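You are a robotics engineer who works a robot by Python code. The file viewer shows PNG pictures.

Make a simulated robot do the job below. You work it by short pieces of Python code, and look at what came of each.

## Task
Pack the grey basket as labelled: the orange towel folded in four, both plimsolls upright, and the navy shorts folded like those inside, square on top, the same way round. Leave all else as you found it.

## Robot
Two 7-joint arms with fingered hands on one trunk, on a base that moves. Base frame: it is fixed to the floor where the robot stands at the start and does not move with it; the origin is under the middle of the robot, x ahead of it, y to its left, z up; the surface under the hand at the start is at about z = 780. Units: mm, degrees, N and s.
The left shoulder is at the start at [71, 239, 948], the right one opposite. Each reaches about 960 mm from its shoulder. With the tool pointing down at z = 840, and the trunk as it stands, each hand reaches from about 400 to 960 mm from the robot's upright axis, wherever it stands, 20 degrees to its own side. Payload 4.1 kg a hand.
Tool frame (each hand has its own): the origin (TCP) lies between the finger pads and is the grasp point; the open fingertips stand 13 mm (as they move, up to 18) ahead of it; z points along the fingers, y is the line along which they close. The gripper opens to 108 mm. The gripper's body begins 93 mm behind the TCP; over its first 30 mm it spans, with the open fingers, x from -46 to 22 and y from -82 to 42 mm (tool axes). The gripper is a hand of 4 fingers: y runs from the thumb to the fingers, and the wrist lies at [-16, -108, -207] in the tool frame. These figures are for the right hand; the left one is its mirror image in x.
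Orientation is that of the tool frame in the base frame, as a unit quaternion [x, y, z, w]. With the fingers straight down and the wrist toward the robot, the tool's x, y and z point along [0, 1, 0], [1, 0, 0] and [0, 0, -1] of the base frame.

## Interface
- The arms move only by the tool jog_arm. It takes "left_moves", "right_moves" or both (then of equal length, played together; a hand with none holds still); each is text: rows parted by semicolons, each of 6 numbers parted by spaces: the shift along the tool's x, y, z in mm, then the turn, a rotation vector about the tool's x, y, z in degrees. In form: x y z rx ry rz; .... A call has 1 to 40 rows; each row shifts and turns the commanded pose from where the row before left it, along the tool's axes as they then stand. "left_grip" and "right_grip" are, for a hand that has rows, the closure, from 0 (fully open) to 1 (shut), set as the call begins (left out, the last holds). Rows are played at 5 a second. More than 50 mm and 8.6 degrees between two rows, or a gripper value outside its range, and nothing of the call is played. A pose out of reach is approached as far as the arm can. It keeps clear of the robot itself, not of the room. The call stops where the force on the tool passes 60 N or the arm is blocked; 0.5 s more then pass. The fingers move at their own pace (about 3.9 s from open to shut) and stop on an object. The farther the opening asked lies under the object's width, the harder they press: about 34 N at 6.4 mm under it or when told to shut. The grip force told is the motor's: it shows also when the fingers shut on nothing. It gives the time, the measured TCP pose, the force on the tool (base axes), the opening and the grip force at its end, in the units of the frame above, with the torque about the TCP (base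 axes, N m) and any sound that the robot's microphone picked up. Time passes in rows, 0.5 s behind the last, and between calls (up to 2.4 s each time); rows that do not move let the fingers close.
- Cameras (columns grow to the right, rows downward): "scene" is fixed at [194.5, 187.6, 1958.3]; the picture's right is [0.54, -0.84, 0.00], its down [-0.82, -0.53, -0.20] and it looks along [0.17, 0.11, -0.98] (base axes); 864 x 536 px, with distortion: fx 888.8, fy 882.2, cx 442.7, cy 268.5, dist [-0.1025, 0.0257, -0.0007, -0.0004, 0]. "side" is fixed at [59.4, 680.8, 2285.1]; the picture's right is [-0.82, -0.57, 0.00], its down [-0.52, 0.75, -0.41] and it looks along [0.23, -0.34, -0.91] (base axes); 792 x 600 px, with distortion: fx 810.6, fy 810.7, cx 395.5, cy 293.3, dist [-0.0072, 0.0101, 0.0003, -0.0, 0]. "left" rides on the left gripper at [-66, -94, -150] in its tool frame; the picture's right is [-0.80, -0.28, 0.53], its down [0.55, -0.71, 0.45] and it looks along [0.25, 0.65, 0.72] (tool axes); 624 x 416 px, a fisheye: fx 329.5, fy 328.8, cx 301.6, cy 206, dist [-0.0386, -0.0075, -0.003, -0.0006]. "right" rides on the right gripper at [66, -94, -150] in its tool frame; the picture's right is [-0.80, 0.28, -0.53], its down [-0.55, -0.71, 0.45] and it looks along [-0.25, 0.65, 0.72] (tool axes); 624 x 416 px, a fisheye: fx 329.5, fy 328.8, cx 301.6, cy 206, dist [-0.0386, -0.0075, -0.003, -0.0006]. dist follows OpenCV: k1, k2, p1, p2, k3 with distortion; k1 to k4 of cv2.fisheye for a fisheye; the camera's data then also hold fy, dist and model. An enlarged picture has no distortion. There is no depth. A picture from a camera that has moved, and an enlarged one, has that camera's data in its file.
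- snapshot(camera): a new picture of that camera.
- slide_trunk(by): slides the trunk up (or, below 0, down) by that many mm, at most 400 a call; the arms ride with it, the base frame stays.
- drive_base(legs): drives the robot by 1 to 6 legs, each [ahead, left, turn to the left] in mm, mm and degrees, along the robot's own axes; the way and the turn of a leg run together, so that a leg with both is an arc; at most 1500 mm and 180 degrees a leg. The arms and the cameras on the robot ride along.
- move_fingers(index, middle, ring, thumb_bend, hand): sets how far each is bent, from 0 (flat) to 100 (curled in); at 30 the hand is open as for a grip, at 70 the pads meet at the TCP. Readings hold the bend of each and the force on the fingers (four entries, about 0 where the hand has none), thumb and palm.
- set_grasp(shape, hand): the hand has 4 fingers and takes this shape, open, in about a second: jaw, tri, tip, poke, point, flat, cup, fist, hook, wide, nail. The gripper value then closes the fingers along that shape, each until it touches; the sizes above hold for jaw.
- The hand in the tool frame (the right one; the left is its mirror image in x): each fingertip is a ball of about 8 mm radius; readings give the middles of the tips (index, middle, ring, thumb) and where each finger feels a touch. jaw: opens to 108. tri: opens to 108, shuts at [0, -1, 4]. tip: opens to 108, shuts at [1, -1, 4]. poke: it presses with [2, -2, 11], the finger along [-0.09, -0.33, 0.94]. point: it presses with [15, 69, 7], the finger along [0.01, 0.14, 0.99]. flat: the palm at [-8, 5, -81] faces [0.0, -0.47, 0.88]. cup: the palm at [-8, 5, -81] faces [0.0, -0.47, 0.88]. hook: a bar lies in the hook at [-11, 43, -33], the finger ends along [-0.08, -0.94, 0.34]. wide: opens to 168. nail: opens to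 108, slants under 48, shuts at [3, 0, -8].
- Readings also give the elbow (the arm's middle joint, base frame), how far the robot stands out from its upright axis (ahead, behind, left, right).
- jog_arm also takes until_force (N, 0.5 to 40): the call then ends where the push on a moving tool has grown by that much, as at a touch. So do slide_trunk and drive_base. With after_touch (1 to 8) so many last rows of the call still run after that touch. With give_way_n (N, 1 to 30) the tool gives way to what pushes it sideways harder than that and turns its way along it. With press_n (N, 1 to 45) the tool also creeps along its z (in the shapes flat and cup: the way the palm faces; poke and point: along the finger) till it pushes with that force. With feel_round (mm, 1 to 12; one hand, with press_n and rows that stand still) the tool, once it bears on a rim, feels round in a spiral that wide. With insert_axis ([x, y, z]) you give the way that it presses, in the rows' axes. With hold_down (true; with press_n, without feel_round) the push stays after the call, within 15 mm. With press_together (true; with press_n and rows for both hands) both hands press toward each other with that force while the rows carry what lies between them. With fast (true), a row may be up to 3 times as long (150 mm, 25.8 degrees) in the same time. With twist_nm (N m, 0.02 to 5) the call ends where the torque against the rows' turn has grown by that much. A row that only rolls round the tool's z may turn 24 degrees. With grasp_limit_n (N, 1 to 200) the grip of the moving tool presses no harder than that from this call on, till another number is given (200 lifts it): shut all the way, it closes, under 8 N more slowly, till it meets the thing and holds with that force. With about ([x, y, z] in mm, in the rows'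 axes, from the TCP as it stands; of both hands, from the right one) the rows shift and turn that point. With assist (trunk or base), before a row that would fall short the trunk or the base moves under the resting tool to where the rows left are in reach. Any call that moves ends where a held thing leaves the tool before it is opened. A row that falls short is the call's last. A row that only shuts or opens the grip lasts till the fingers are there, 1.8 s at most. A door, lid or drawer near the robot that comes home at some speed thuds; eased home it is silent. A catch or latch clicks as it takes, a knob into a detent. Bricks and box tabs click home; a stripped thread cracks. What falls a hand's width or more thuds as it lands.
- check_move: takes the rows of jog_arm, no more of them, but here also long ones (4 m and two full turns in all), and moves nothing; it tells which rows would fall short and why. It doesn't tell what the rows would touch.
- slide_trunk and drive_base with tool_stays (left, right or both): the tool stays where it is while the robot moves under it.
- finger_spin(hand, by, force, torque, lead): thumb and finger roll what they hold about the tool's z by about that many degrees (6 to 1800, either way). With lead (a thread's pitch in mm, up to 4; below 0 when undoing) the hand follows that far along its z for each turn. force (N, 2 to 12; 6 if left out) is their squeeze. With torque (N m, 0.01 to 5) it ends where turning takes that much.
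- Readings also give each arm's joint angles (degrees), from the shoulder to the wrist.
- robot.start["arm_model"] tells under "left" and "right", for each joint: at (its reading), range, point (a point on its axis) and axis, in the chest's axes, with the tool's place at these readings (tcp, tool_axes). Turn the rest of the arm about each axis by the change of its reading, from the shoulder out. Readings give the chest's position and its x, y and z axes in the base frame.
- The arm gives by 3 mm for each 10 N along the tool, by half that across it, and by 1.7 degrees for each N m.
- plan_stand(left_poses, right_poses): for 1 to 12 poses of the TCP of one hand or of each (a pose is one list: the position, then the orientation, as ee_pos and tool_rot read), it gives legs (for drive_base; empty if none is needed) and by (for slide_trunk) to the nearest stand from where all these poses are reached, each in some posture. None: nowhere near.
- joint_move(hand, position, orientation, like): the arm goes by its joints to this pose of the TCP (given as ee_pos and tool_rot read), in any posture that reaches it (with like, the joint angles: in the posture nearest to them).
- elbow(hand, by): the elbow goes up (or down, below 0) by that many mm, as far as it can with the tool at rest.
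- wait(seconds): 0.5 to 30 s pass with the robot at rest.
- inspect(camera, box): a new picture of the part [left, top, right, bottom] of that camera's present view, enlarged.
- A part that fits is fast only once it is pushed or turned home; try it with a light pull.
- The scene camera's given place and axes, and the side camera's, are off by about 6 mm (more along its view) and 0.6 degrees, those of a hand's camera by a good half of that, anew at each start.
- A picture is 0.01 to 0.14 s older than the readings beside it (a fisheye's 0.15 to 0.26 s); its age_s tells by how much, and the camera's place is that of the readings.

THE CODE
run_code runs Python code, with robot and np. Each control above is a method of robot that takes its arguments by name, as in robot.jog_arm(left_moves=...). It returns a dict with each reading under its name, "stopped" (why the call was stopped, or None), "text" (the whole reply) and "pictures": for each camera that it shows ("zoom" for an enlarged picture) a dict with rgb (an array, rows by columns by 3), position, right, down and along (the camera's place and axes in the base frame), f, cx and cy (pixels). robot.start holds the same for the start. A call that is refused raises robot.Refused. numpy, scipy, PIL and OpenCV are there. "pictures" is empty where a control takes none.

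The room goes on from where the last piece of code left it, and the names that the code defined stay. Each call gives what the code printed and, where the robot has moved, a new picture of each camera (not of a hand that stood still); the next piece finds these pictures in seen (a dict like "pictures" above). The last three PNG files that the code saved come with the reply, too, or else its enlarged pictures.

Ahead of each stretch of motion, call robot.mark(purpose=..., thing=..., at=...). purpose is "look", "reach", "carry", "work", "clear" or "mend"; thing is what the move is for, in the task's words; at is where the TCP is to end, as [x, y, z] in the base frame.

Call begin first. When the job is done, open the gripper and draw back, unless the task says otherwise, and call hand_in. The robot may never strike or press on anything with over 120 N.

Request:
begin()

```text
The code runs in /workdir/runs/start0.
clock: 0.0
left_ee_pos: [462.4, 491.3, 914.7]
left_tool_rot: [0.707, 0.707, -0.001, 0.001]
left_force: [0.0, 0.0, 0.0]
left_wrist_torque: [0.0, 0.0, 0.0]
left_opening: 107.5
left_finger_force: 0.1
left_shape: jaw
left_bend: [30.0, 30.0, 30.0, 30.0]
left_finger forces: [0.0, 0.1, 0.0, 0.0, 0.0, 0.1]
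left_fingertips: [[-9.7, 61.9, 3.9], [9.9, 61.7, 3.4], [28.1, 61.7, -0.4], [7.0, -59.9, 2.1]]
left_joint angles: [1.3, 83.0, 34.5, 129.9, 84.4, -92.6, 36.0]
left_elbow: [100.0, 621.0, 920.0]
right_ee_pos: [627.5, 93.0, 952.7]
right_tool_rot: [0.707, 0.707, 0.0, 0.0]
right_force: [0.0, 0.0, 0.0]
right_wrist_torque: [0.0, 0.0, 0.0]
right_opening: 107.8
right_finger_force: 0.2
right_shape: jaw
right_bend: [30.0, 30.0, 30.0, 30.0]
right_finger forces: [0.0, 0.0, 0.1, 0.1, 0.0, 0.1]
right_fingertips: [[8.4, 60.3, 4.1], [-9.8, 62.2, 3.8], [-28.0, 61.7, 0.1], [-6.4, -60.3, 2.2]]
right_joint angles: [106.5, 29.5, -64.2, 78.0, -108.8, 92.8, -110.8]
right_elbow: [452.0, -247.0, 1106.0]
trunk travel left (down, up): [-455.0, 485.0]
robot x, y, heading: [1.7, 1.3, -0.0]
stands out: [710.0, 290.0, 700.0, 320.0]
chest position: [3.3, 2.1, 947.7]
chest axes: [[1.0, 0.0, -0.0035], [0.0, 1.0, -0.0022], [0.0035, 0.0022, 1.0]]
at 0 s; pictures: scene, right, left, side
```

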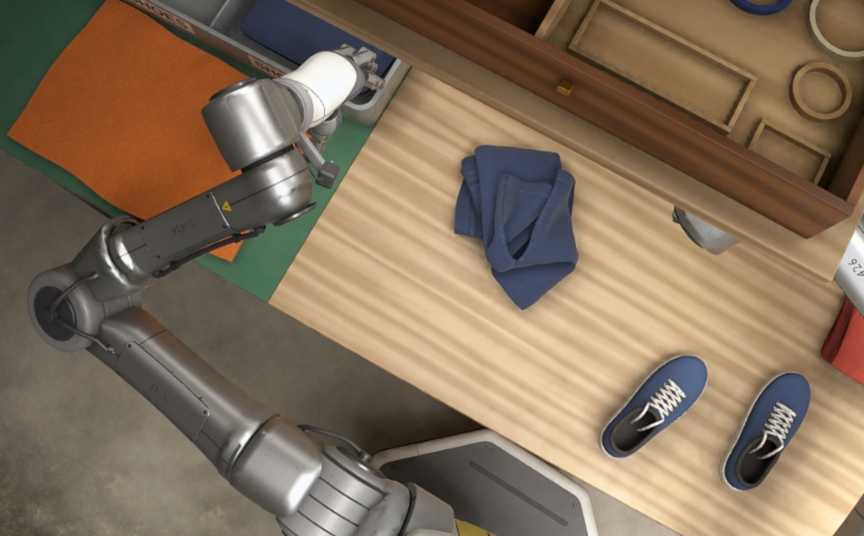

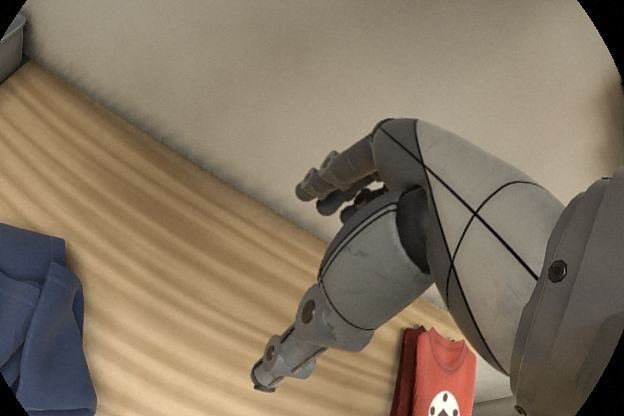

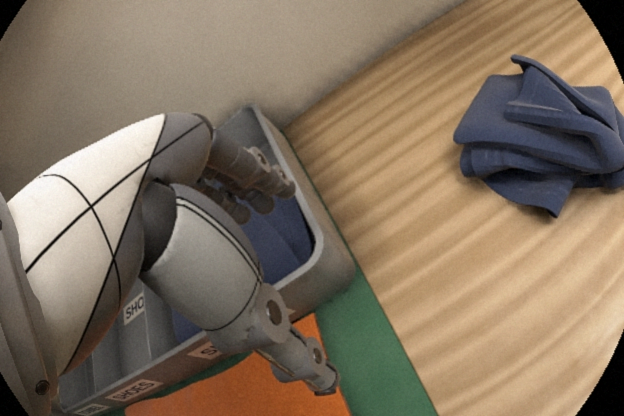

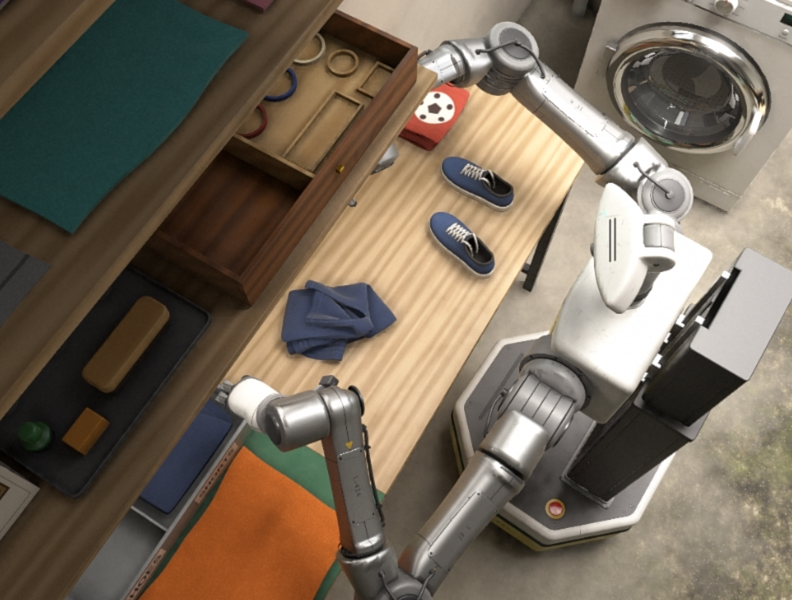

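```python
import numpy as np, cv2, json
from PIL import Image
print(robot.start.keys())
print(robot.start['pictures']['scene'].keys())
for k,v in robot.start['pictures'].items():
    print(k,{a:b for a,b in v.items() if a!='rgb'}, v['rgb'].shape)
print(json.dumps(robot.start['arm_model'],default=str))
r=robot.inspect(camera='side',box=[40,360,300,600])
r=robot.inspect(camera='scene',box=[100,0,440,160])
r=robot.inspect(camera='scene',box=[420,120,620,330])
```

```text
dict_keys(['stopped', 'text', 'clock', 'left_ee_pos', 'left_tool_rot', 'left_force', 'left_wrist_torque', 'left_opening', 'left_finger_force', 'left_shape', 'left_bend', 'left_finger forces', 'left_fingertips', 'left_joint angles', 'left_elbow', 'right_ee_pos', 'right_tool_rot', 'right_force', 'right_wrist_torque', 'right_opening', 'right_finger_force', 'right_shape', 'right_bend', 'right_finger forces', 'right_fingertips', 'right_joint angles', 'right_elbow', 'trunk travel left (down, up)', 'robot x, y, heading', 'stands out', 'chest position', 'chest axes', 'pictures', 'arm_model'])
dict_keys(['position', 'right', 'down', 'along', 'f', 'cx', 'cy', 'fy', 'dist', 'model', 'age_s', 'rgb'])
scene {'position': array([ 194.5,  187.6, 1958.3]), 'right': array([ 0.5411, -0.841 ,  0.    ]), 'down': array([-0.8232, -0.5297, -0.2044]), 'along': array([ 0.1719,  0.1106, -0.9789]), 'f': 888.8, 'cx': 442.7, 'cy': 268.5, 'fy': 882.2, 'dist': array([-0.1025,  0.0257, -0.0007, -0.0004,  0.    ]), 'model': 'radial', 'age_s': 0.023} (536, 864, 3)
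right {'position': array([ 533. ,  158.1, 1103.3]), 'right': array([ 0.2812, -0.7982,  0.5328]), 'down': array([-0.7065, -0.5479, -0.448 ]), 'along': array([ 0.6494, -0.2504, -0.718 ]), 'f': 329.5, 'cx': 301.6, 'cy': 206.0, 'fy': 328.8, 'dist': array([-0.0386, -0.0075, -0.003 , -0.0006]), 'model': 'fisheye', 'age_s': 0.182} (416, 624, 3)
left {'position': array([ 368.7,  426. , 1065.5]), 'right': array([-0.2842, -0.7976, -0.532 ]), 'down': array([-0.7048,  0.55  , -0.4481]), 'along': array([ 0.65  ,  0.2476, -0.7185]), 'f': 329.5, 'cx': 301.6, 'cy': 206.0, 'fy': 328.8, 'dist': array([-0.0386, -0.0075, -0.003 , -0.0006]), 'model': 'fisheye', 'age_s': 0.225} (416, 624, 3)
side {'position': array([  59.4,  680.8, 2285.1]), 'right': array([-0.8233, -0.5676,  0.    ]), 'down': array([-0.5182,  0.7517, -0.408 ]), 'along': array([ 0.2316, -0.3359, -0.913 ]), 'f': 810.6, 'cx': 395.5, 'cy': 293.3, 'fy': 810.7, 'dist': array([-0.0072,  0.0101,  0.0003, -0.    ,  0.    ]), 'model': 'radial', 'age_s': 0.041} (600, 792, 3)
{"left": {"at": [1.3, 82.98, 34.54, 129.92, 84.4, -92.6, 36.01], "range": [[-66.0, 170.0], [-23.0, 147.0], [-147.0, 147.0], [2.0, 144.0], [-164.0, 164.0], [-115.0, 115.0], [-172.0, 172.0]], "point": [[66.7, 163.5, 0.9], [67.2, 237.1, 1.1], [68.3, 351.2, -12.7], [96.5, 619.2, -26.4], [178.0, 582.2, 37.9], [346.5, 502.6, 179.0], [379.9, 502.8, 135.3]], "axis": [[0.001, -0.9547, -0.2977], [0.9997, -0.0067, 0.0251], [-0.0097, -0.9927, 0.1198], [0.5867, -0.1027, -0.8033], [-0.6148, 0.5892, -0.5243], [-0.4673, -0.8077, -0.3596], [-0.6067, -0.0028, 0.7949]], "slides": [false, false, false, false, false, false, false], "tcp": [456.0, 487.2, -27.3], "tool_axes": [[-0.0001, 1.0, 0.0035], [1.0, 0.0, 0.0062], [0.0062, 0.0035, -1.0]]}, "right": {"at": [106.45, 29.48, -64.21, 78.02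, -108.82, 92.77, -110.81], "range": [[-66.0, 170.0], [-23.0, 147.0], [-147.0, 147.0], [2.0, 144.0], [-164.0, 164.0], [-115.0, 115.0], [-172.0, 172.0]], "point": [[66.7, -167.8, 0.2], [87.5, -233.2, 26.7], [195.0, -247.2, 64.7], [447.7, -249.1, 159.3], [502.9, -160.8, 195.4], [511.3, 71.9, 216.2], [544.7, 72.0, 172.5]], "axis": [[-0.001, -0.956, 0.2934], [0.2864, -0.2814, -0.9159], [0.9359, -0.1224, 0.3302], [-0.347, -0.1607, 0.924], [0.253, 0.9327, 0.2573], [-0.7428, 0.3576, -0.566], [0.6069, 0.0027, -0.7948]], "slides": [false, false, false, false, false, false, false], "tcp": [620.9, 88.8, 10.0], "tool_axes": [[0.0003, 1.0, 0.0036], [1.0, -0.0003, 0.0064], [0.0064, 0.0036, -1.0]]}}
at 0 s; pictures: 002_zoom.png, 003_zoom.png, 004_zoom.png
```

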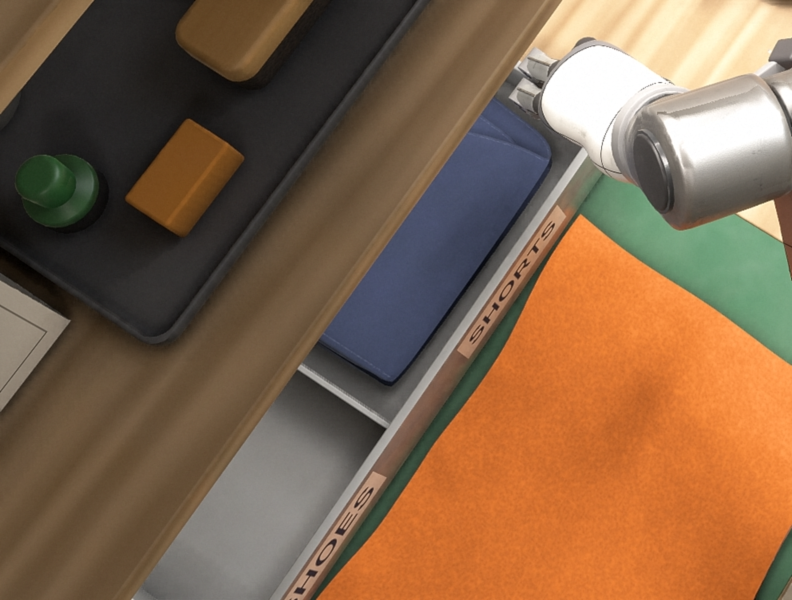

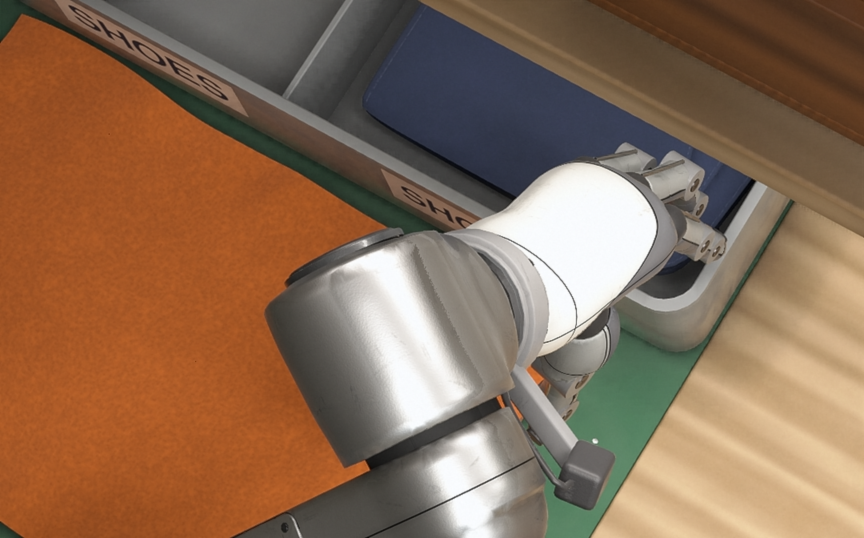

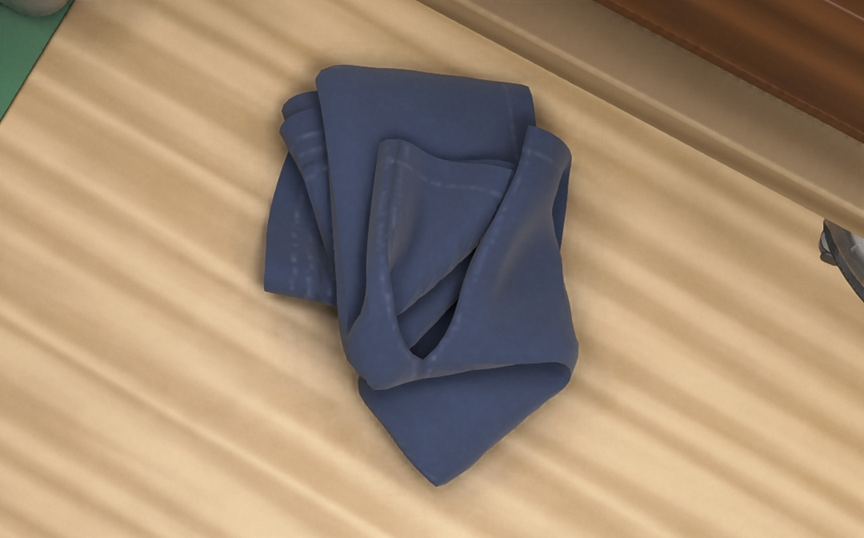

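```python
from scipy.spatial.transform import Rotation as Rot
def camR(c): return np.stack([np.array(c['right'],float),np.array(c['down'],float),np.array(c['along'],float)],1)
def camK(c): return np.array([[c['f'],0,c['cx']],[0,c.get('fy',c['f']),c['cy']],[0,0,1.]])
def ray(c,uv):
    uv=np.array(uv,float).reshape(-1,1,2)
    m=c.get('model'); d=c.get('dist')
    if m=='fisheye':
        K=camK(c); p=uv.reshape(-1,2); x=(p[:,0]-K[0,2])/K[0,0]; y=(p[:,1]-K[1,2])/K[1,1]
        td=np.hypot(x,y); th=td.copy()
        for i in range(30):
            th=td/(1+d[0]*th**2+d[1]*th**4+d[2]*th**6+d[3]*th**8)
        s=np.sin(th)/np.maximum(td,1e-9)
        v=np.stack([x*s,y*s,np.cos(th)],1)
    else:
        n=cv2.undistortPoints(uv,camK(c),np.array(d,float) if d is not None and len(d) else None).reshape(-1,2)
        v=np.c_[n,np.ones(len(n))]
    w=v@camR(c).T
    return w/np.linalg.norm(w,axis=1,keepdims=True)
def onz(c,uv,z):
    w=ray(c,uv); p=np.array(c['position'],float)
    t=(z-p[2])/w[:,2]
    return (p+w*t[:,None]).squeeze()
def proj(c,P):
    P=np.array(P,float).reshape(-1,3); v=(P-np.array(c['position'],float))@camR(c)
    m=c.get('model'); d=c.get('dist'); K=camK(c)
    if m=='fisheye':
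        r=np.hypot(v[:,0],v[:,1]); th=np.arctan2(r,v[:,2])
        td=th*(1+d[0]*th**2+d[1]*th**4+d[2]*th**6+d[3]*th**8)
        td=np.where(th>1.45,50,td)
        x=v[:,0]/np.maximum(r,1e-9)*td; y=v[:,1]/np.maximum(r,1e-9)*td
    else:
        zz=np.where(v[:,2]>1,v[:,2],1e-3)
        x=v[:,0]/zz; y=v[:,1]/zz
        if d is not None and len(d):
            r2=x*x+y*y; k=1+d[0]*r2+d[1]*r2**2+d[4]*r2**3
            x,y=x*k+2*d[2]*x*y+d[3]*(r2+2*x*x), y*k+d[2]*(r2+2*y*y)+2*d[3]*x*y
    return np.stack([K[0,0]*x+K[0,2],K[1,1]*y+K[1,2]],1)
def tri(obs):
    A=np.zeros((3,3)); b=np.zeros(3); L=[]
    for c,uv in obs:
        w=ray(c,uv)[0]; p=np.array(c['position'],float); M=np.eye(3)-np.outer(w,w); A+=M; b+=M@p; L.append((M,p))
    X=np.linalg.solve(A,b)
    return X.round(1),[round(float(np.linalg.norm(M@(X-p))),1) for M,p in L]
def ortho(c,xr,yr,z,s=1.0,grid=50,fn=None,gain=1.0,gamma=1.0):
    # picture: up = +x, left = +y ; s px per mm
    H=int((xr[1]-xr[0])*s); W=int((yr[1]-yr[0])*s)
    X=xr[1]-(np.arange(H)+.5)/s; Y=yr[1]-(np.arange(W)+.5)/s
    YY,XX=np.meshgrid(Y,X)
    uv=proj(c,np.stack([XX.ravel(),YY.ravel(),np.full(XX.size,z)],1)).reshape(H,W,2).astype(np.float32)
    im=cv2.remap(np.ascontiguousarray(c['rgb']),uv[...,0],uv[...,1],cv2.INTER_CUBIC)
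    if gain!=1 or gamma!=1: im=np.clip(255*gain*(im/255.)**gamma,0,255).astype(np.uint8)
    if grid:
        ov=im.copy()
        for x in np.arange(np.ceil(xr[0]/grid)*grid,xr[1],grid):
            r=int((xr[1]-x)*s); cv2.line(ov,(0,r),(W,r),(255,255,255),1)
        for y in np.arange(np.ceil(yr[0]/grid)*grid,yr[1],grid):
            q=int((yr[1]-y)*s); cv2.line(ov,(q,0),(q,H),(255,255,255),1)
        im=cv2.addWeighted(im,.78,ov,.22,0)
        for x in np.arange(np.ceil(xr[0]/grid)*grid,xr[1],grid):
            r=int((xr[1]-x)*s); cv2.putText(im,str(int(x)),(2,r-2),0,.4,(255,255,0),1)
        for y in np.arange(np.ceil(yr[0]/grid)*grid,yr[1],grid):
            q=int((yr[1]-y)*s); cv2.putText(im,str(int(y)),(q+2,H-4),0,.4,(255,255,0),1)
    if fn: Image.fromarray(im).save(fn)
    return im
S0=robot.start['pictures']
ortho(S0['scene'],(100,900),(-600,1200),780,s=0.8,grid=100,fn='o1.png')
ortho(S0['side'],(100,900),(-600,1200),780,s=0.8,grid=100,fn='o2.png')
ortho(S0['left'],(100,900),(-600,1200),780,s=0.8,grid=100,fn='o3.png')
```

```text
at 0 s; pictures: o1.png, o2.png, o3.png
```

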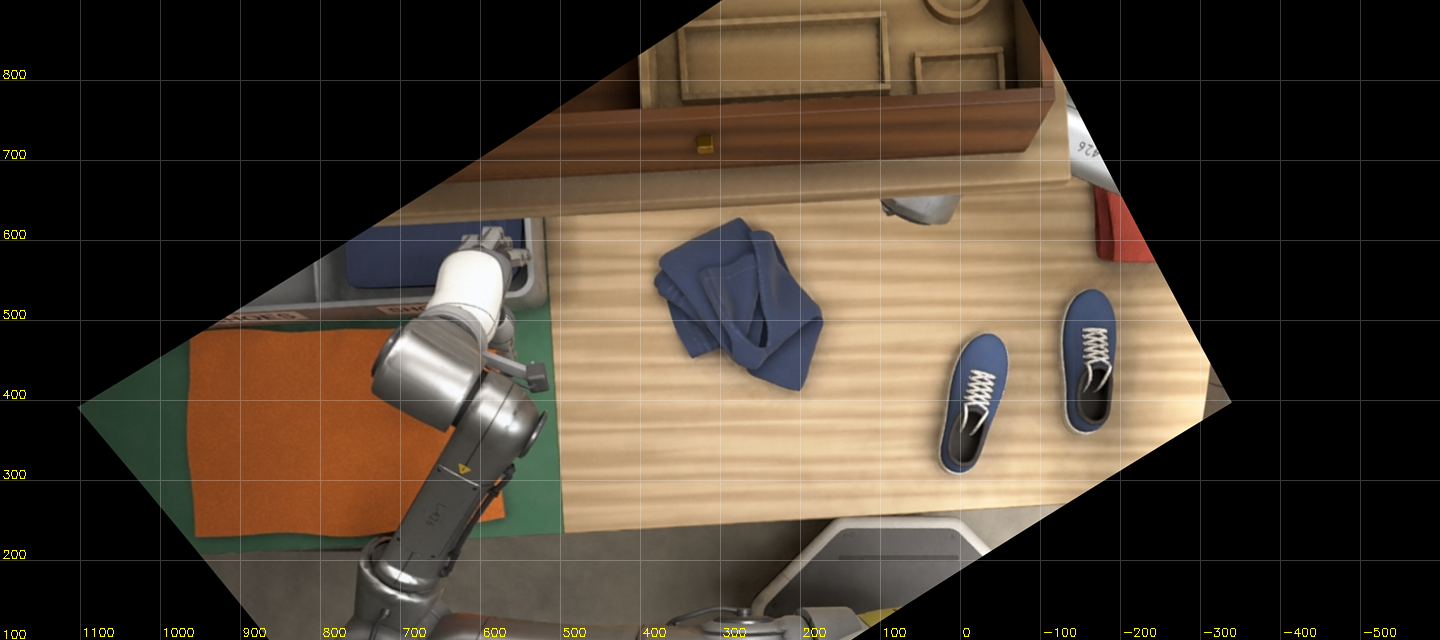

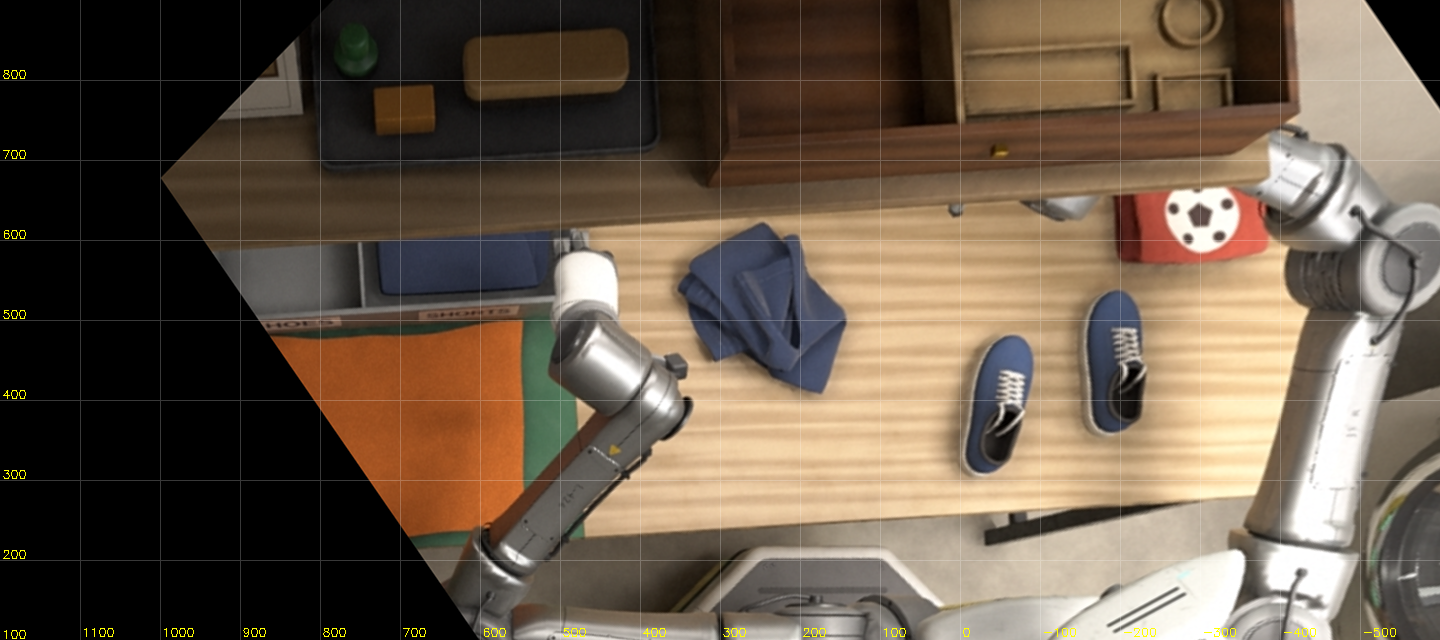

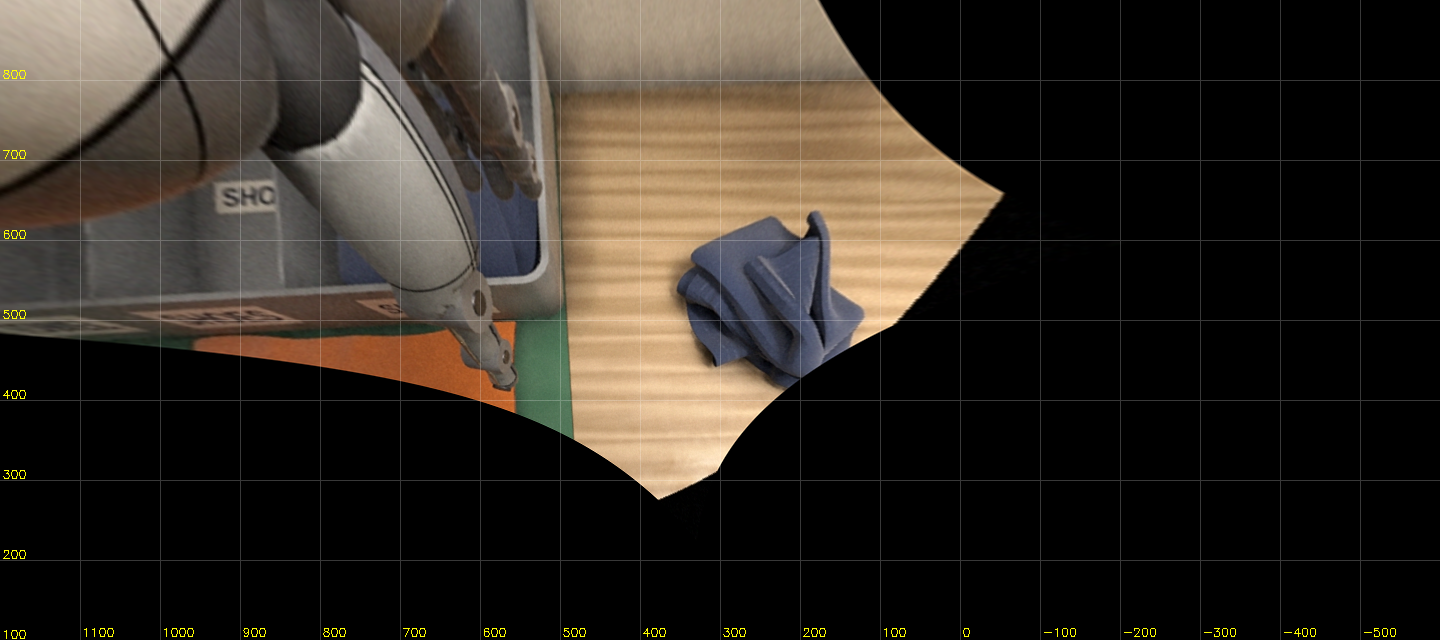

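```python
Z={}
Z['side_shorts']=robot.inspect(camera='side',box=[265,265,415,375])['pictures']['zoom']
Z['left_shorts']=robot.inspect(camera='left',box=[435,40,624,230])['pictures']['zoom']
Z['left_basket']=robot.inspect(camera='left',box=[30,230,310,416])['pictures']['zoom']
print({a:b for a,b in Z['left_shorts'].items() if a!='rgb'})
```

```text
{'position': array([ 368.7,  426. , 1065.5]), 'right': array([-0.2842, -0.7976, -0.532 ]), 'down': array([-0.7048,  0.55  , -0.4481]), 'along': array([ 0.65  ,  0.2476, -0.7185]), 'f': 274.8, 'cx': 34.5, 'cy': 589.2, 'age_s': 0.225}
at 0 s; pictures: 005_zoom.png, 006_zoom.png, 007_zoom.png
```

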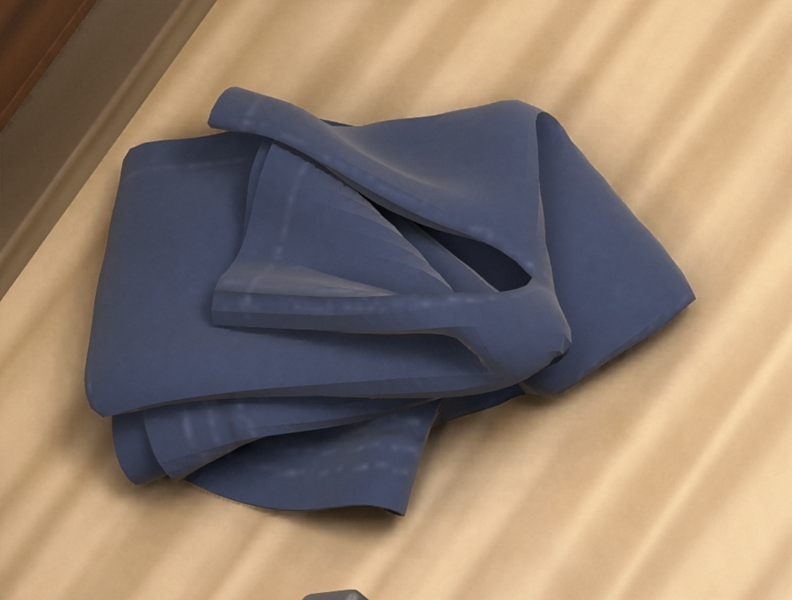

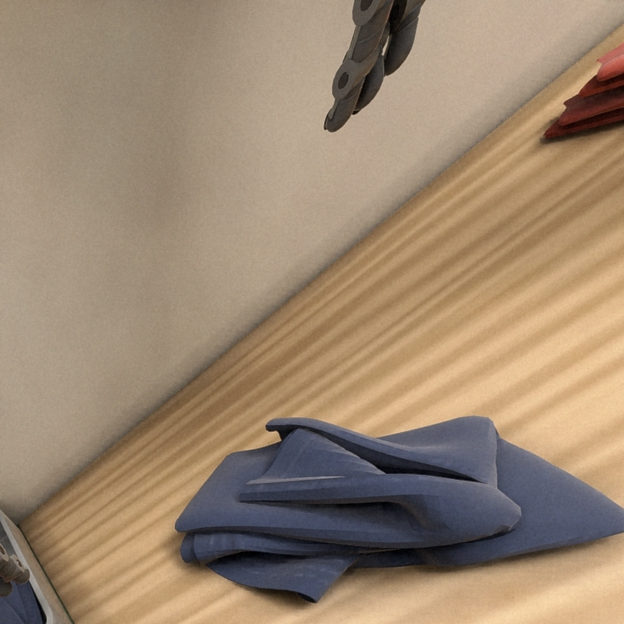

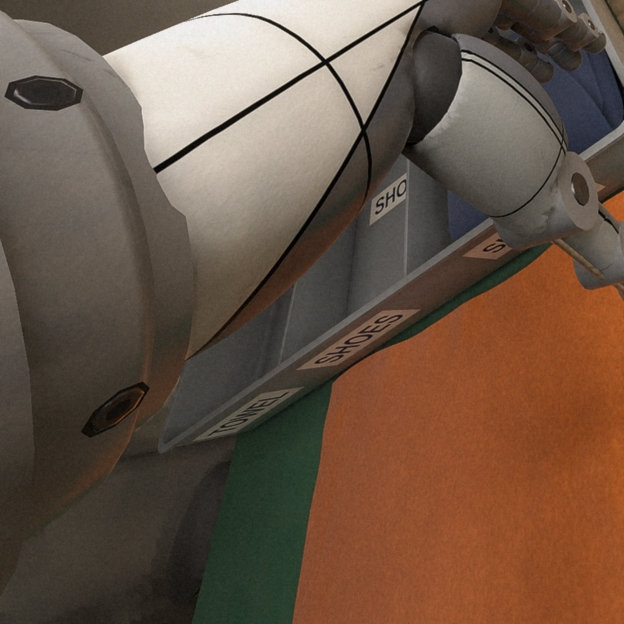

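```python
Z['side_model']=robot.inspect(camera='side',box=[120,390,270,525])['pictures']['zoom']
Z['left_model']=robot.inspect(camera='left',box=[190,90,370,330])['pictures']['zoom']
Z['scene_shoes']=robot.inspect(camera='scene',box=[580,335,830,505])['pictures']['zoom']
```

```text
at 0 s; pictures: 008_zoom.png, 009_zoom.png, 010_zoom.png
```

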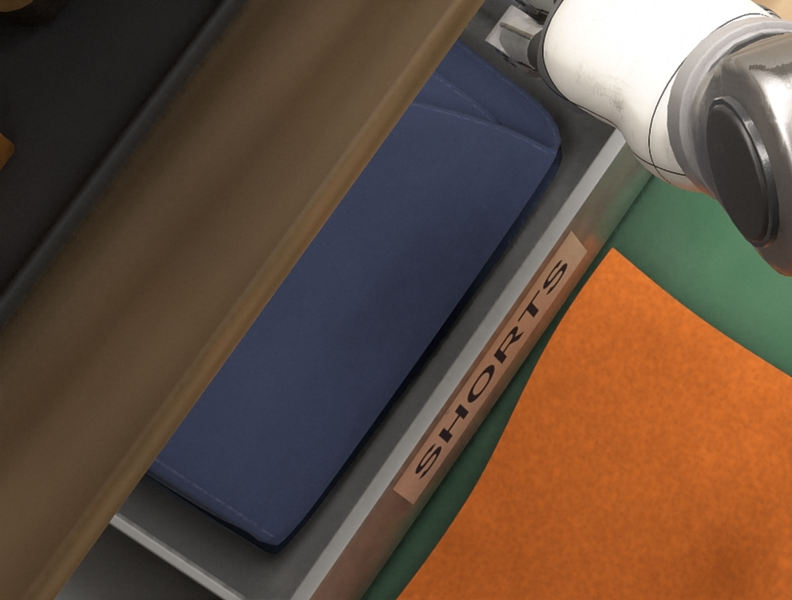

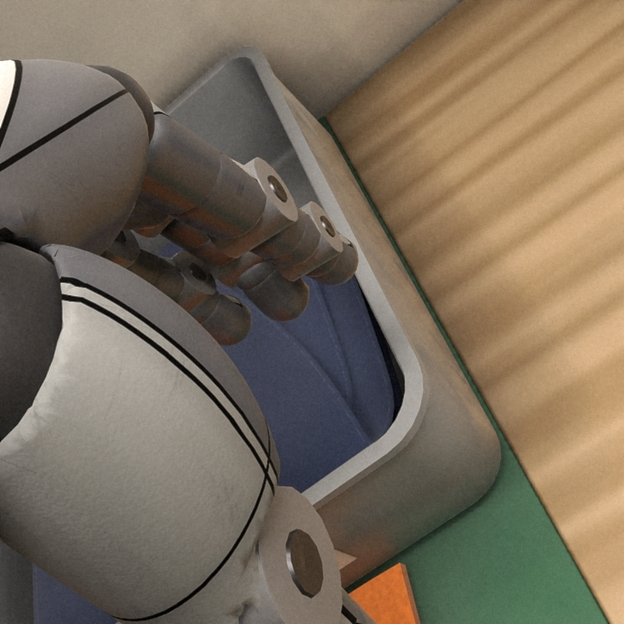

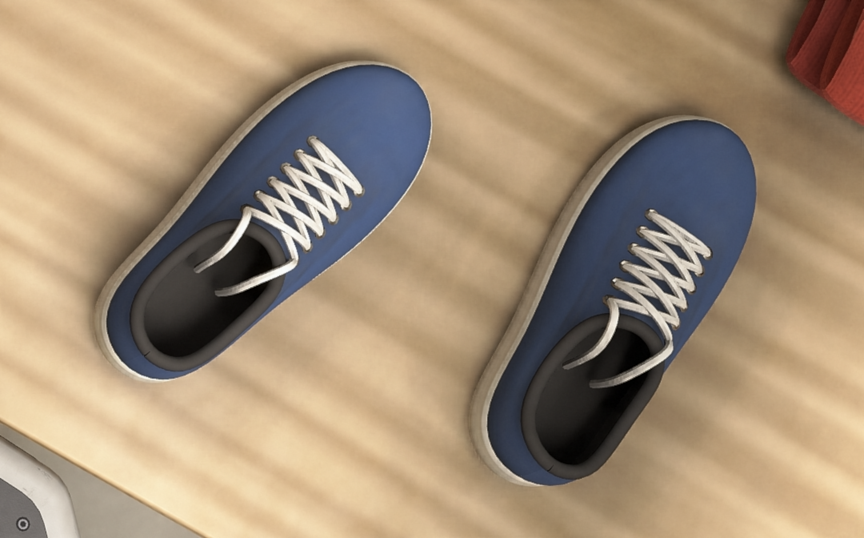

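```python
Z['scene_shorts']=robot.inspect(camera='scene',box=[420,120,620,330])['pictures']['zoom']
Z['scene_basket']=robot.inspect(camera='scene',box=[100,0,440,160])['pictures']['zoom']
Z['side_basket']=robot.inspect(camera='side',box=[40,360,300,600])['pictures']['zoom']
Z['side_shoes']=robot.inspect(camera='side',box=[380,70,590,300])['pictures']['zoom']
Z['right_l']=robot.inspect(camera='right',box=[0,0,200,416])['pictures']['zoom']
Z['side_mat']=robot.inspect(camera='side',box=[200,360,440,600])['pictures']['zoom']
```

```text
at 0 s; pictures: 014_zoom.png, 015_zoom.png, 016_zoom.png
```

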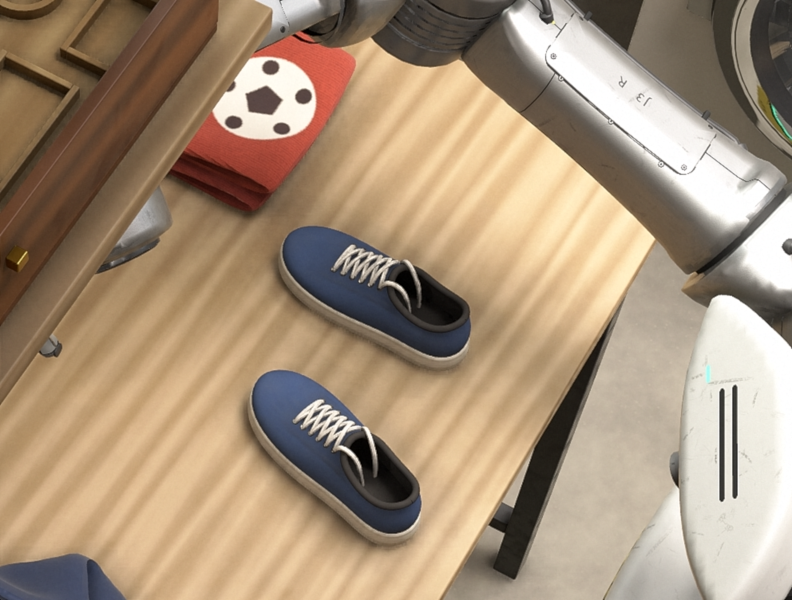

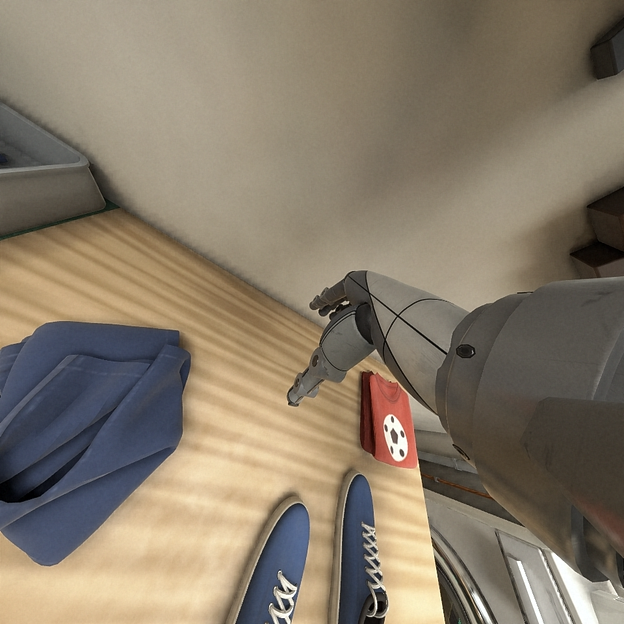

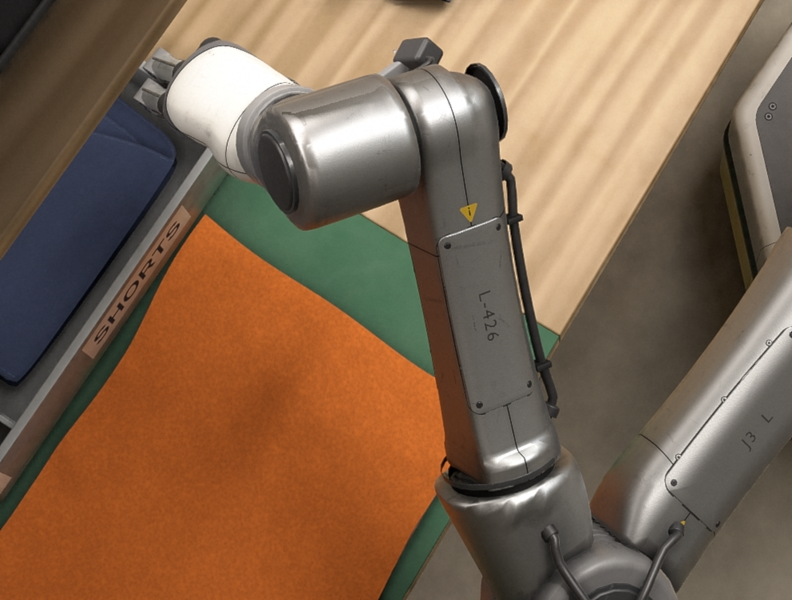

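```python
from scipy.optimize import least_squares
def corr(c,p):
    # p: 3 shift (base), 3 rotvec deg (base)
    R=Rot.from_rotvec(np.radians(p[3:6])).as_matrix(); d=dict(c)
    d['position']=np.array(c['position'],float)+p[:3]
    for k in('right','down','along'): d[k]=R@np.array(c[k],float)
    return d
V=dict(Z); V.update({k+'_full':S0[k] for k in S0})
feats={
'A':[('scene_shorts',(436,486)),('side_shorts',(695,298))],
'B':[('scene_shorts',(265,291)),('side_shorts',(404,515)),('left_shorts',(314,602))],
'C':[('side_model',(613,248)),('left_model',(401,564))],
'D':[('scene_full',(268.5,303)),('side_mat',(560,335))],
'E':[('left_model',(325,118)),('right_l',(120,207))],
'J':[('scene_shorts',(528,86)),('side_shorts',(131,148)),('right_l',(179,331)),('left_shorts',(228,453))],
'K':[('scene_shorts',(528,126)),('side_shorts',(208,125)),('right_l',(166,344)),('left_shorts',(266,426))],
'L':[('scene_shorts',(380,141)),('side_shorts',(212,325)),('left_shorts',(240,498)),('right_l',(68,355))],
'H':[('scene_full',(227,207)),('side_mat',(469,212))],
'e1':[('scene_shoes',(313,139)),('side_shoes',(297,421)),('right_l',(281,572))],
'e2':[('scene_shoes',(651,212)),('side_shoes',(335,268)),('right_l',(364,525))],
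'div':[('scene_basket',(287,97)),('side_basket',(387,424))],
'lab':[('scene_basket',(247,116)),('side_basket',(386,479))],
'knob':[('scene_full',(565,86)),('side_shoes',(17,257))],
'cam':[('scene_basket',(587,472)),('side_mat',(420,51))],
}
for k,f in feats.items(): print(k,tri([(V[a],uv) for a,uv in f]))
names=['scene','side','left','right']; sig={'scene':(6,.6),'side':(6,.6),'left':(3.5,.35),'right':(3.5,.35)}
keys=list(feats)
X0=np.concatenate([np.zeros(24)]+[tri([(V[a],uv) for a,uv in feats[k]])[0] for k in keys])
def res(x):
    r=[]
    for i,n in enumerate(names): r+=list(x[6*i:6*i+3]/sig[n][0]*1.5)+list(x[6*i+3:6*i+6]/sig[n][1]*1.5)
    for j,k in enumerate(keys):
        P=x[24+3*j:27+3*j]
        for a,uv in feats[k]:
            i=names.index(a.split('_')[0]); c=corr(V[a],x[6*i:6*i+6]); w=ray(c,uv)[0]; d=P-c['position']
            r+=list((d-w*(w@d))/1.5)
        if k in('C','D','E'): r.append((P[2]-782)/3)
    return np.array(r)
s=least_squares(res,X0,loss='soft_l1')
CAL={n:s.x[6*i:6*i+6] for i,n in enumerate(names)}
print({n:v.round(2) for n,v in CAL.items()})
for j,k in enumerate(keys): print(k,tri([(corr(V[a],CAL[a.split('_')[0]]),uv) for a,uv in feats[k]]))
```

```text
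A (array([393.2, 198.7, 854.6]), [3.9, 3.9])
B (array([433.3, 324.9, 834.4]), [6.6, 5.2, 6.1])
C (array([491.7, 548.6, 794.2]), [1.8, 1.8])
D (array([227. , 477.3, 833.7]), [5.4, 5.4])
E (array([760.5, 503. , 789.4]), [2.2, 2.2])
J (array([606.5, 258.6, 813.9]), [15.8, 3.7, 8.4, 6.5])
K (array([576.2, 245.6, 848.3]), [14.7, 4.1, 7.1, 6.4])
L (array([530.5, 305.5, 840.6]), [15.5, 3.4, 6.3, 7.6])
H (array([ 275.2,  490.7, 1128.5]), [3.2, 3.2])
e1 (array([421.7, -12.4, 843.4]), [7.8, 9.9, 3.8])
e2 (array([ 469.6, -142.9,  843.7]), [7.2, 11.1, 4.7])
div (array([486.2, 740.2, 895.2]), [4.6, 4.6])
lab (array([474.2, 769.3, 861.1]), [5.5, 5.5])
knob (array([ 444. ,  250. , 1398.2]), [0.6, 0.6])
cam (array([ 357.5,  427.4, 1124. ]), [3.3, 3.3])
{'scene': array([-0.63, -1.56,  0.36, -0.78,  0.56, -0.11]), 'side': array([-1.18, -0.24, -0.57,  0.2 ,  0.11, -0.18]), 'left': array([ 0.21,  1.23, -4.77,  0.02,  0.09,  0.15]), 'right': array([ 0.39, -0.53,  0.82, -0.03, -0.03, -0.07])}
A (array([396.8, 182.1, 792.3]), [0.4, 0.4])
B (array([437.2, 314. , 791.4]), [0.6, 0.5, 0.7])
C (array([490.2, 551.2, 787.7]), [0.2, 0.2])
D (array([222.5, 473.5, 780.9]), [0.1, 0.1])
E (array([764.3, 506.9, 783.4]), [0.2, 0.2])
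J (array([606. , 254.7, 802. ]), [0.6, 0.9, 0.7, 0.6])
K (array([575.3, 241.7, 836.8]), [0.5, 0.3, 0.4, 0.5])
L (array([528.5, 302.4, 830.6]), [0.3, 1.0, 0.9, 0.3])
H (array([ 273.1,  488.3, 1095.9]), [0.3, 0.3])
e1 (array([415.9, -26.9, 820.4]), [0.6, 0.7, 0.3])
e2 (array([ 465.5, -160.5,  823.6]), [0.3, 0.4, 0.2])
div (array([492.4, 745.3, 843.9]), [0.3, 0.3])
lab (array([480.2, 775.7, 807.2]), [0.4, 0.4])
knob (array([ 447.3,  242.2, 1375.7]), [0.1, 0.1])
cam (array([ 358.2,  423. , 1089.3]), [0.1, 0.1])
at 0 s; pictures: none, as the robot has not moved
```

```python
ST={k:robot.start[k] for k in robot.start if k!='pictures'}
# hand-camera corrections kept in the camera's own axes
CALc={}
for n in('left','right'):
    Rc=camR(S0[n]); CALc[n]=np.r_[Rc.T@CAL[n][:3],Rc.T@CAL[n][3:]]
def fix(c,n):
    if n in('scene','side'): return corr(c,CAL[n])
    Rc=camR(c); return corr(c,np.r_[Rc@CALc[n][:3],Rc@CALc[n][3:]])
def snap(n): return fix(robot.snapshot(camera=n)['pictures'][n],n)
def zoom(n,box): return fix(robot.inspect(camera=n,box=[int(round(b)) for b in box])['pictures']['zoom'],n)
C0={n:fix(S0[n],n) for n in S0}
VZ={k:fix(v,k.split('_')[0]) for k,v in Z.items()}
np.set_printoptions(suppress=True,precision=1,linewidth=160)
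print('towel corners',onz(C0['scene'],[(107,1),(7,135),(232,262)],786))
print('towel far right',onz(VZ['side_model'],[(613,248)],786))
print('towel far left',onz(VZ['scene_basket'],[(21,14)],786),onz(VZ['left_basket'],[(333,380)],786))
print('rim', onz(VZ['left_basket'],[(160,449),(277,371),(407,284),(540,208)],846))
print('rim right', onz(VZ['left_model'],[(248,47),(423,380),(385,458),(315,505)],846))
print('rim far right',tri([(VZ['left_model'],(248,50)),(VZ['right_l'],(87,161))]))
print('model shorts', onz(VZ['side_model'],[(277,542),(558,150),(150,470),(415,100),(463,42)],810))
print('model corner',tri([(VZ['side_model'],(277,542)),(VZ['scene_basket'],(363,100))]))
print('shelf corner',tri([(VZ['side_shoes'],(271,8)),(C0['scene'],(864,207))]))
ortho(C0['scene'],(150,750),(-400,1150),785,s=1,grid=100,fn='o1.png')
ortho(VZ['left_basket'],(300,800),(500,1400),846,s=1.4,grid=50,fn='o2.png',gain=1.3,gamma=.8)
```

```text
towel corners [[460.3 929.6 786. ]
 [217.6 925.8 786. ]
 [241.7 546.2 786. ]]
towel far right [490.8 551.  786. ]
towel far left [466.7 932.4 786. ] [470.1 936.7 786. ]
rim [[ 471.8 1129.6  846. ]
 [ 480.1  920.4  846. ]
 [ 487.5  739.2  846. ]
 [ 484.5  594.5  846. ]]
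rim right [[774.9 513.7 846. ]
 [517.9 494.8 846. ]
 [499.4 518.  846. ]
 [498.2 548.7 846. ]]
rim far right (array([749. , 509.4, 858.9]), [0.5, 0.5])
model shorts [[520.3 721.8 810. ]
 [528.8 533.7 810. ]
 [581.2 729.2 810. ]
 [592.  550.9 810. ]
 [591.5 520.1 810. ]]
model corner (array([519.3, 721.7, 817.6]), [1.3, 1.3])
shelf corner (array([ 451.2,   32.3, 1386.1]), [26.8, 26.8])
at 0 s; pictures: o1.png, o2.png
```

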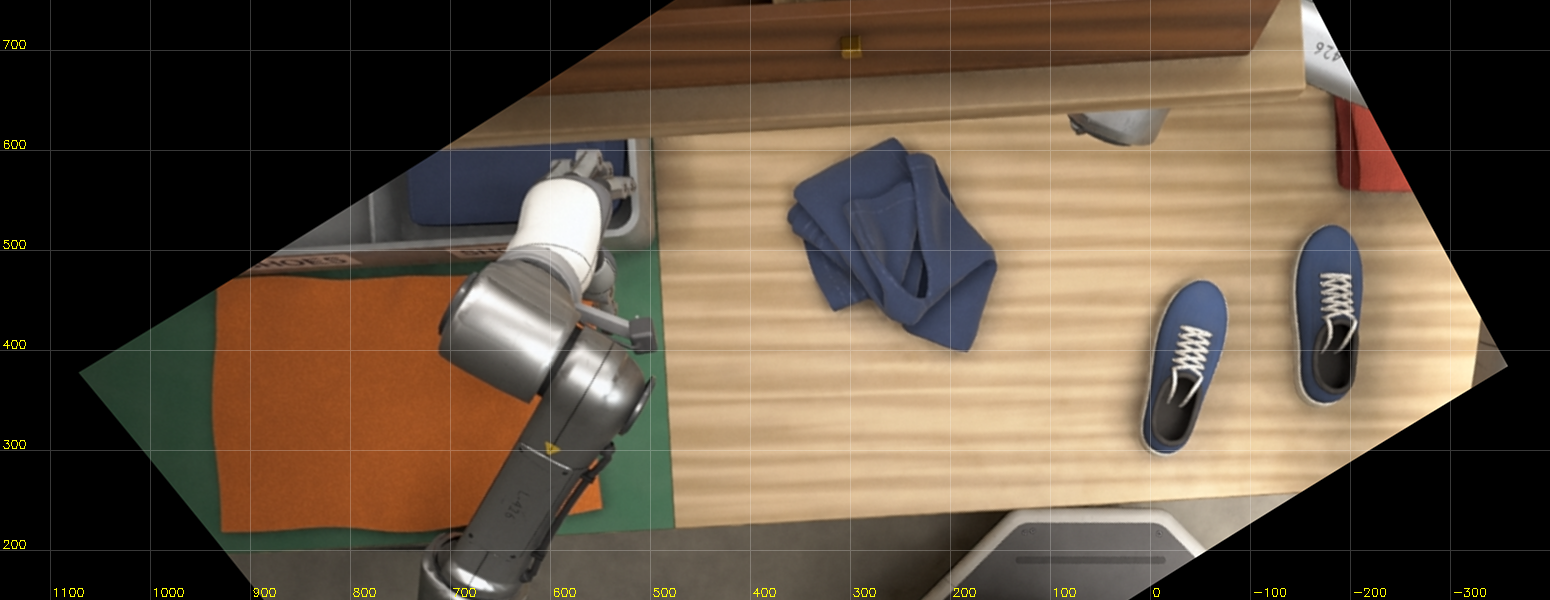

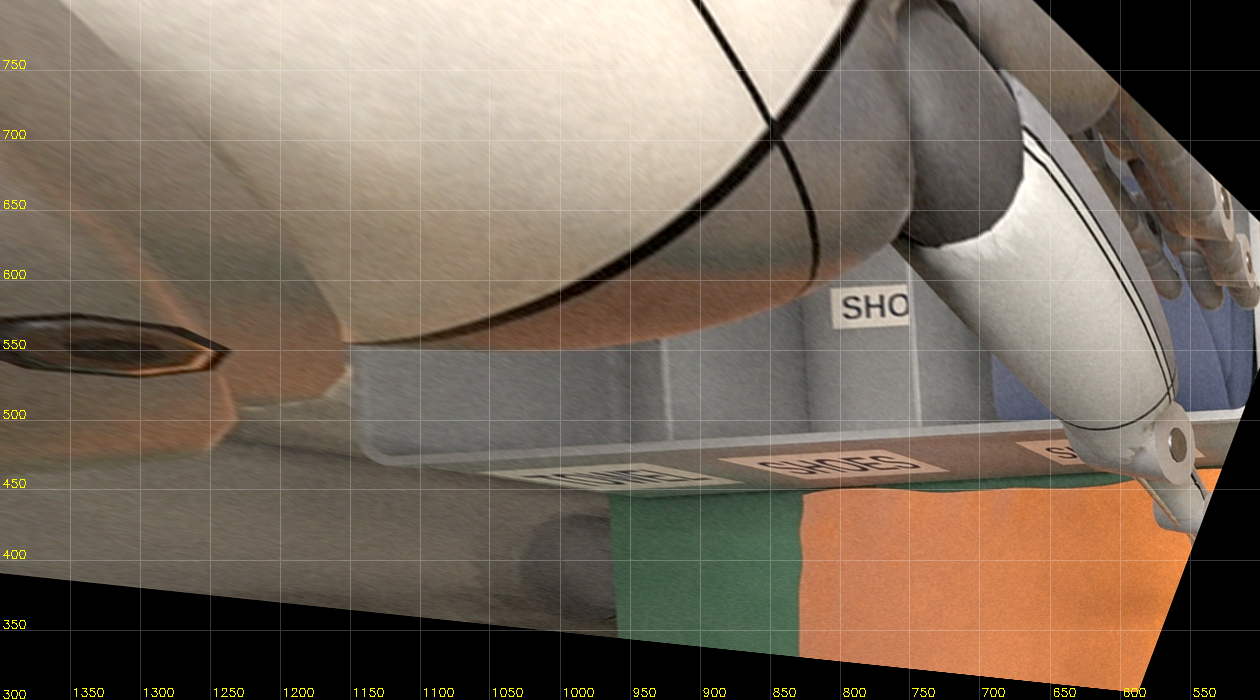

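```python
def enh(im,lo=None,hi=None,g=0.8):
    a=im.astype(float); lo=0 if lo is None else lo; hi=140 if hi is None else hi
    return (np.clip((a-lo)/(hi-lo),0,1)**g*255).astype(np.uint8)
def save(im,fn): Image.fromarray(im).save(fn)
a=zoom('side',[128,395,260,520]); save(enh(a['rgb'],20,140,1),'a.png')
b=zoom('left',[235,170,335,300]); save(enh(b['rgb'],20,140,1),'b.png')
c=zoom('scene',[230,0,410,112]); save(enh(c['rgb'],10,110,1),'c.png')
sh1=zoom('scene',[780,200,864,300]); sh2=zoom('side',[395,30,475,110])
```

```text
at 0 s; pictures: a.png, b.png, c.png
```

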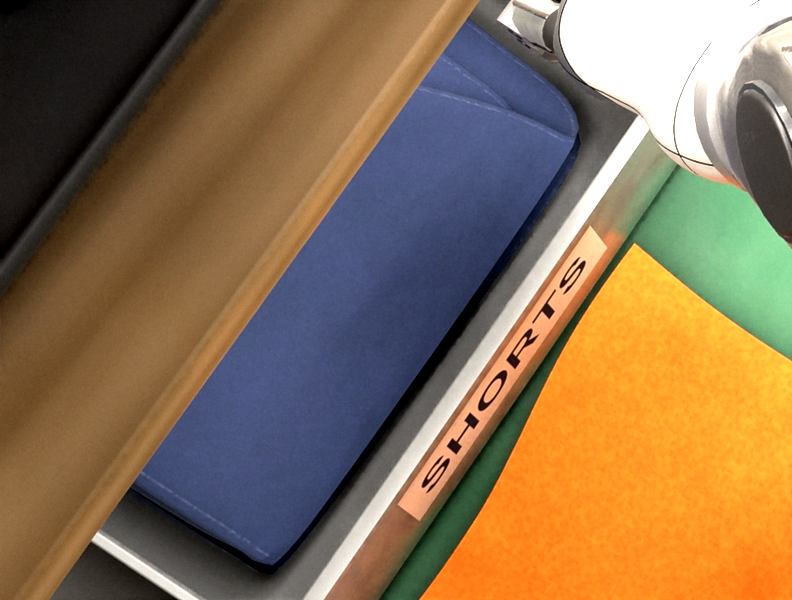

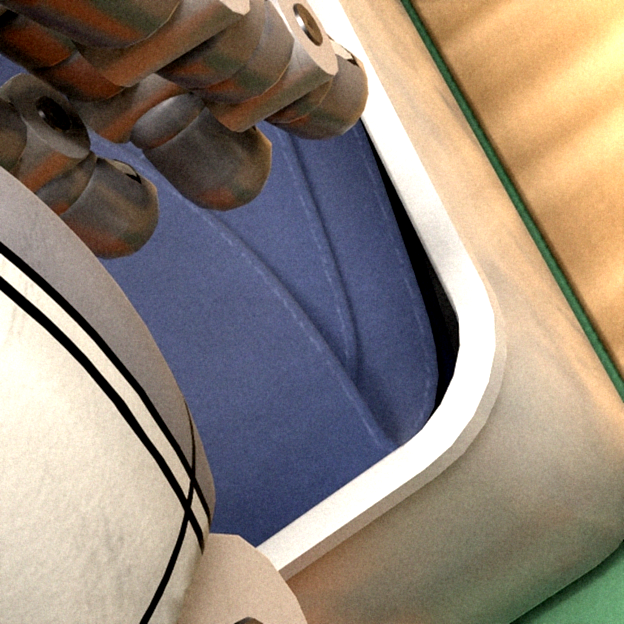

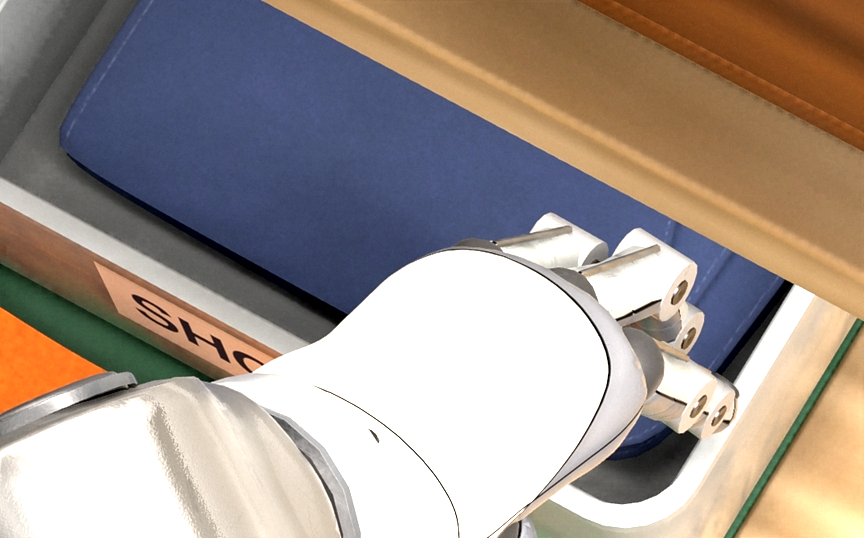

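```python
save(sh1['rgb'],'a.png'); save(sh2['rgb'],'b.png')
```

```text
at 0 s; pictures: a.png, b.png
```

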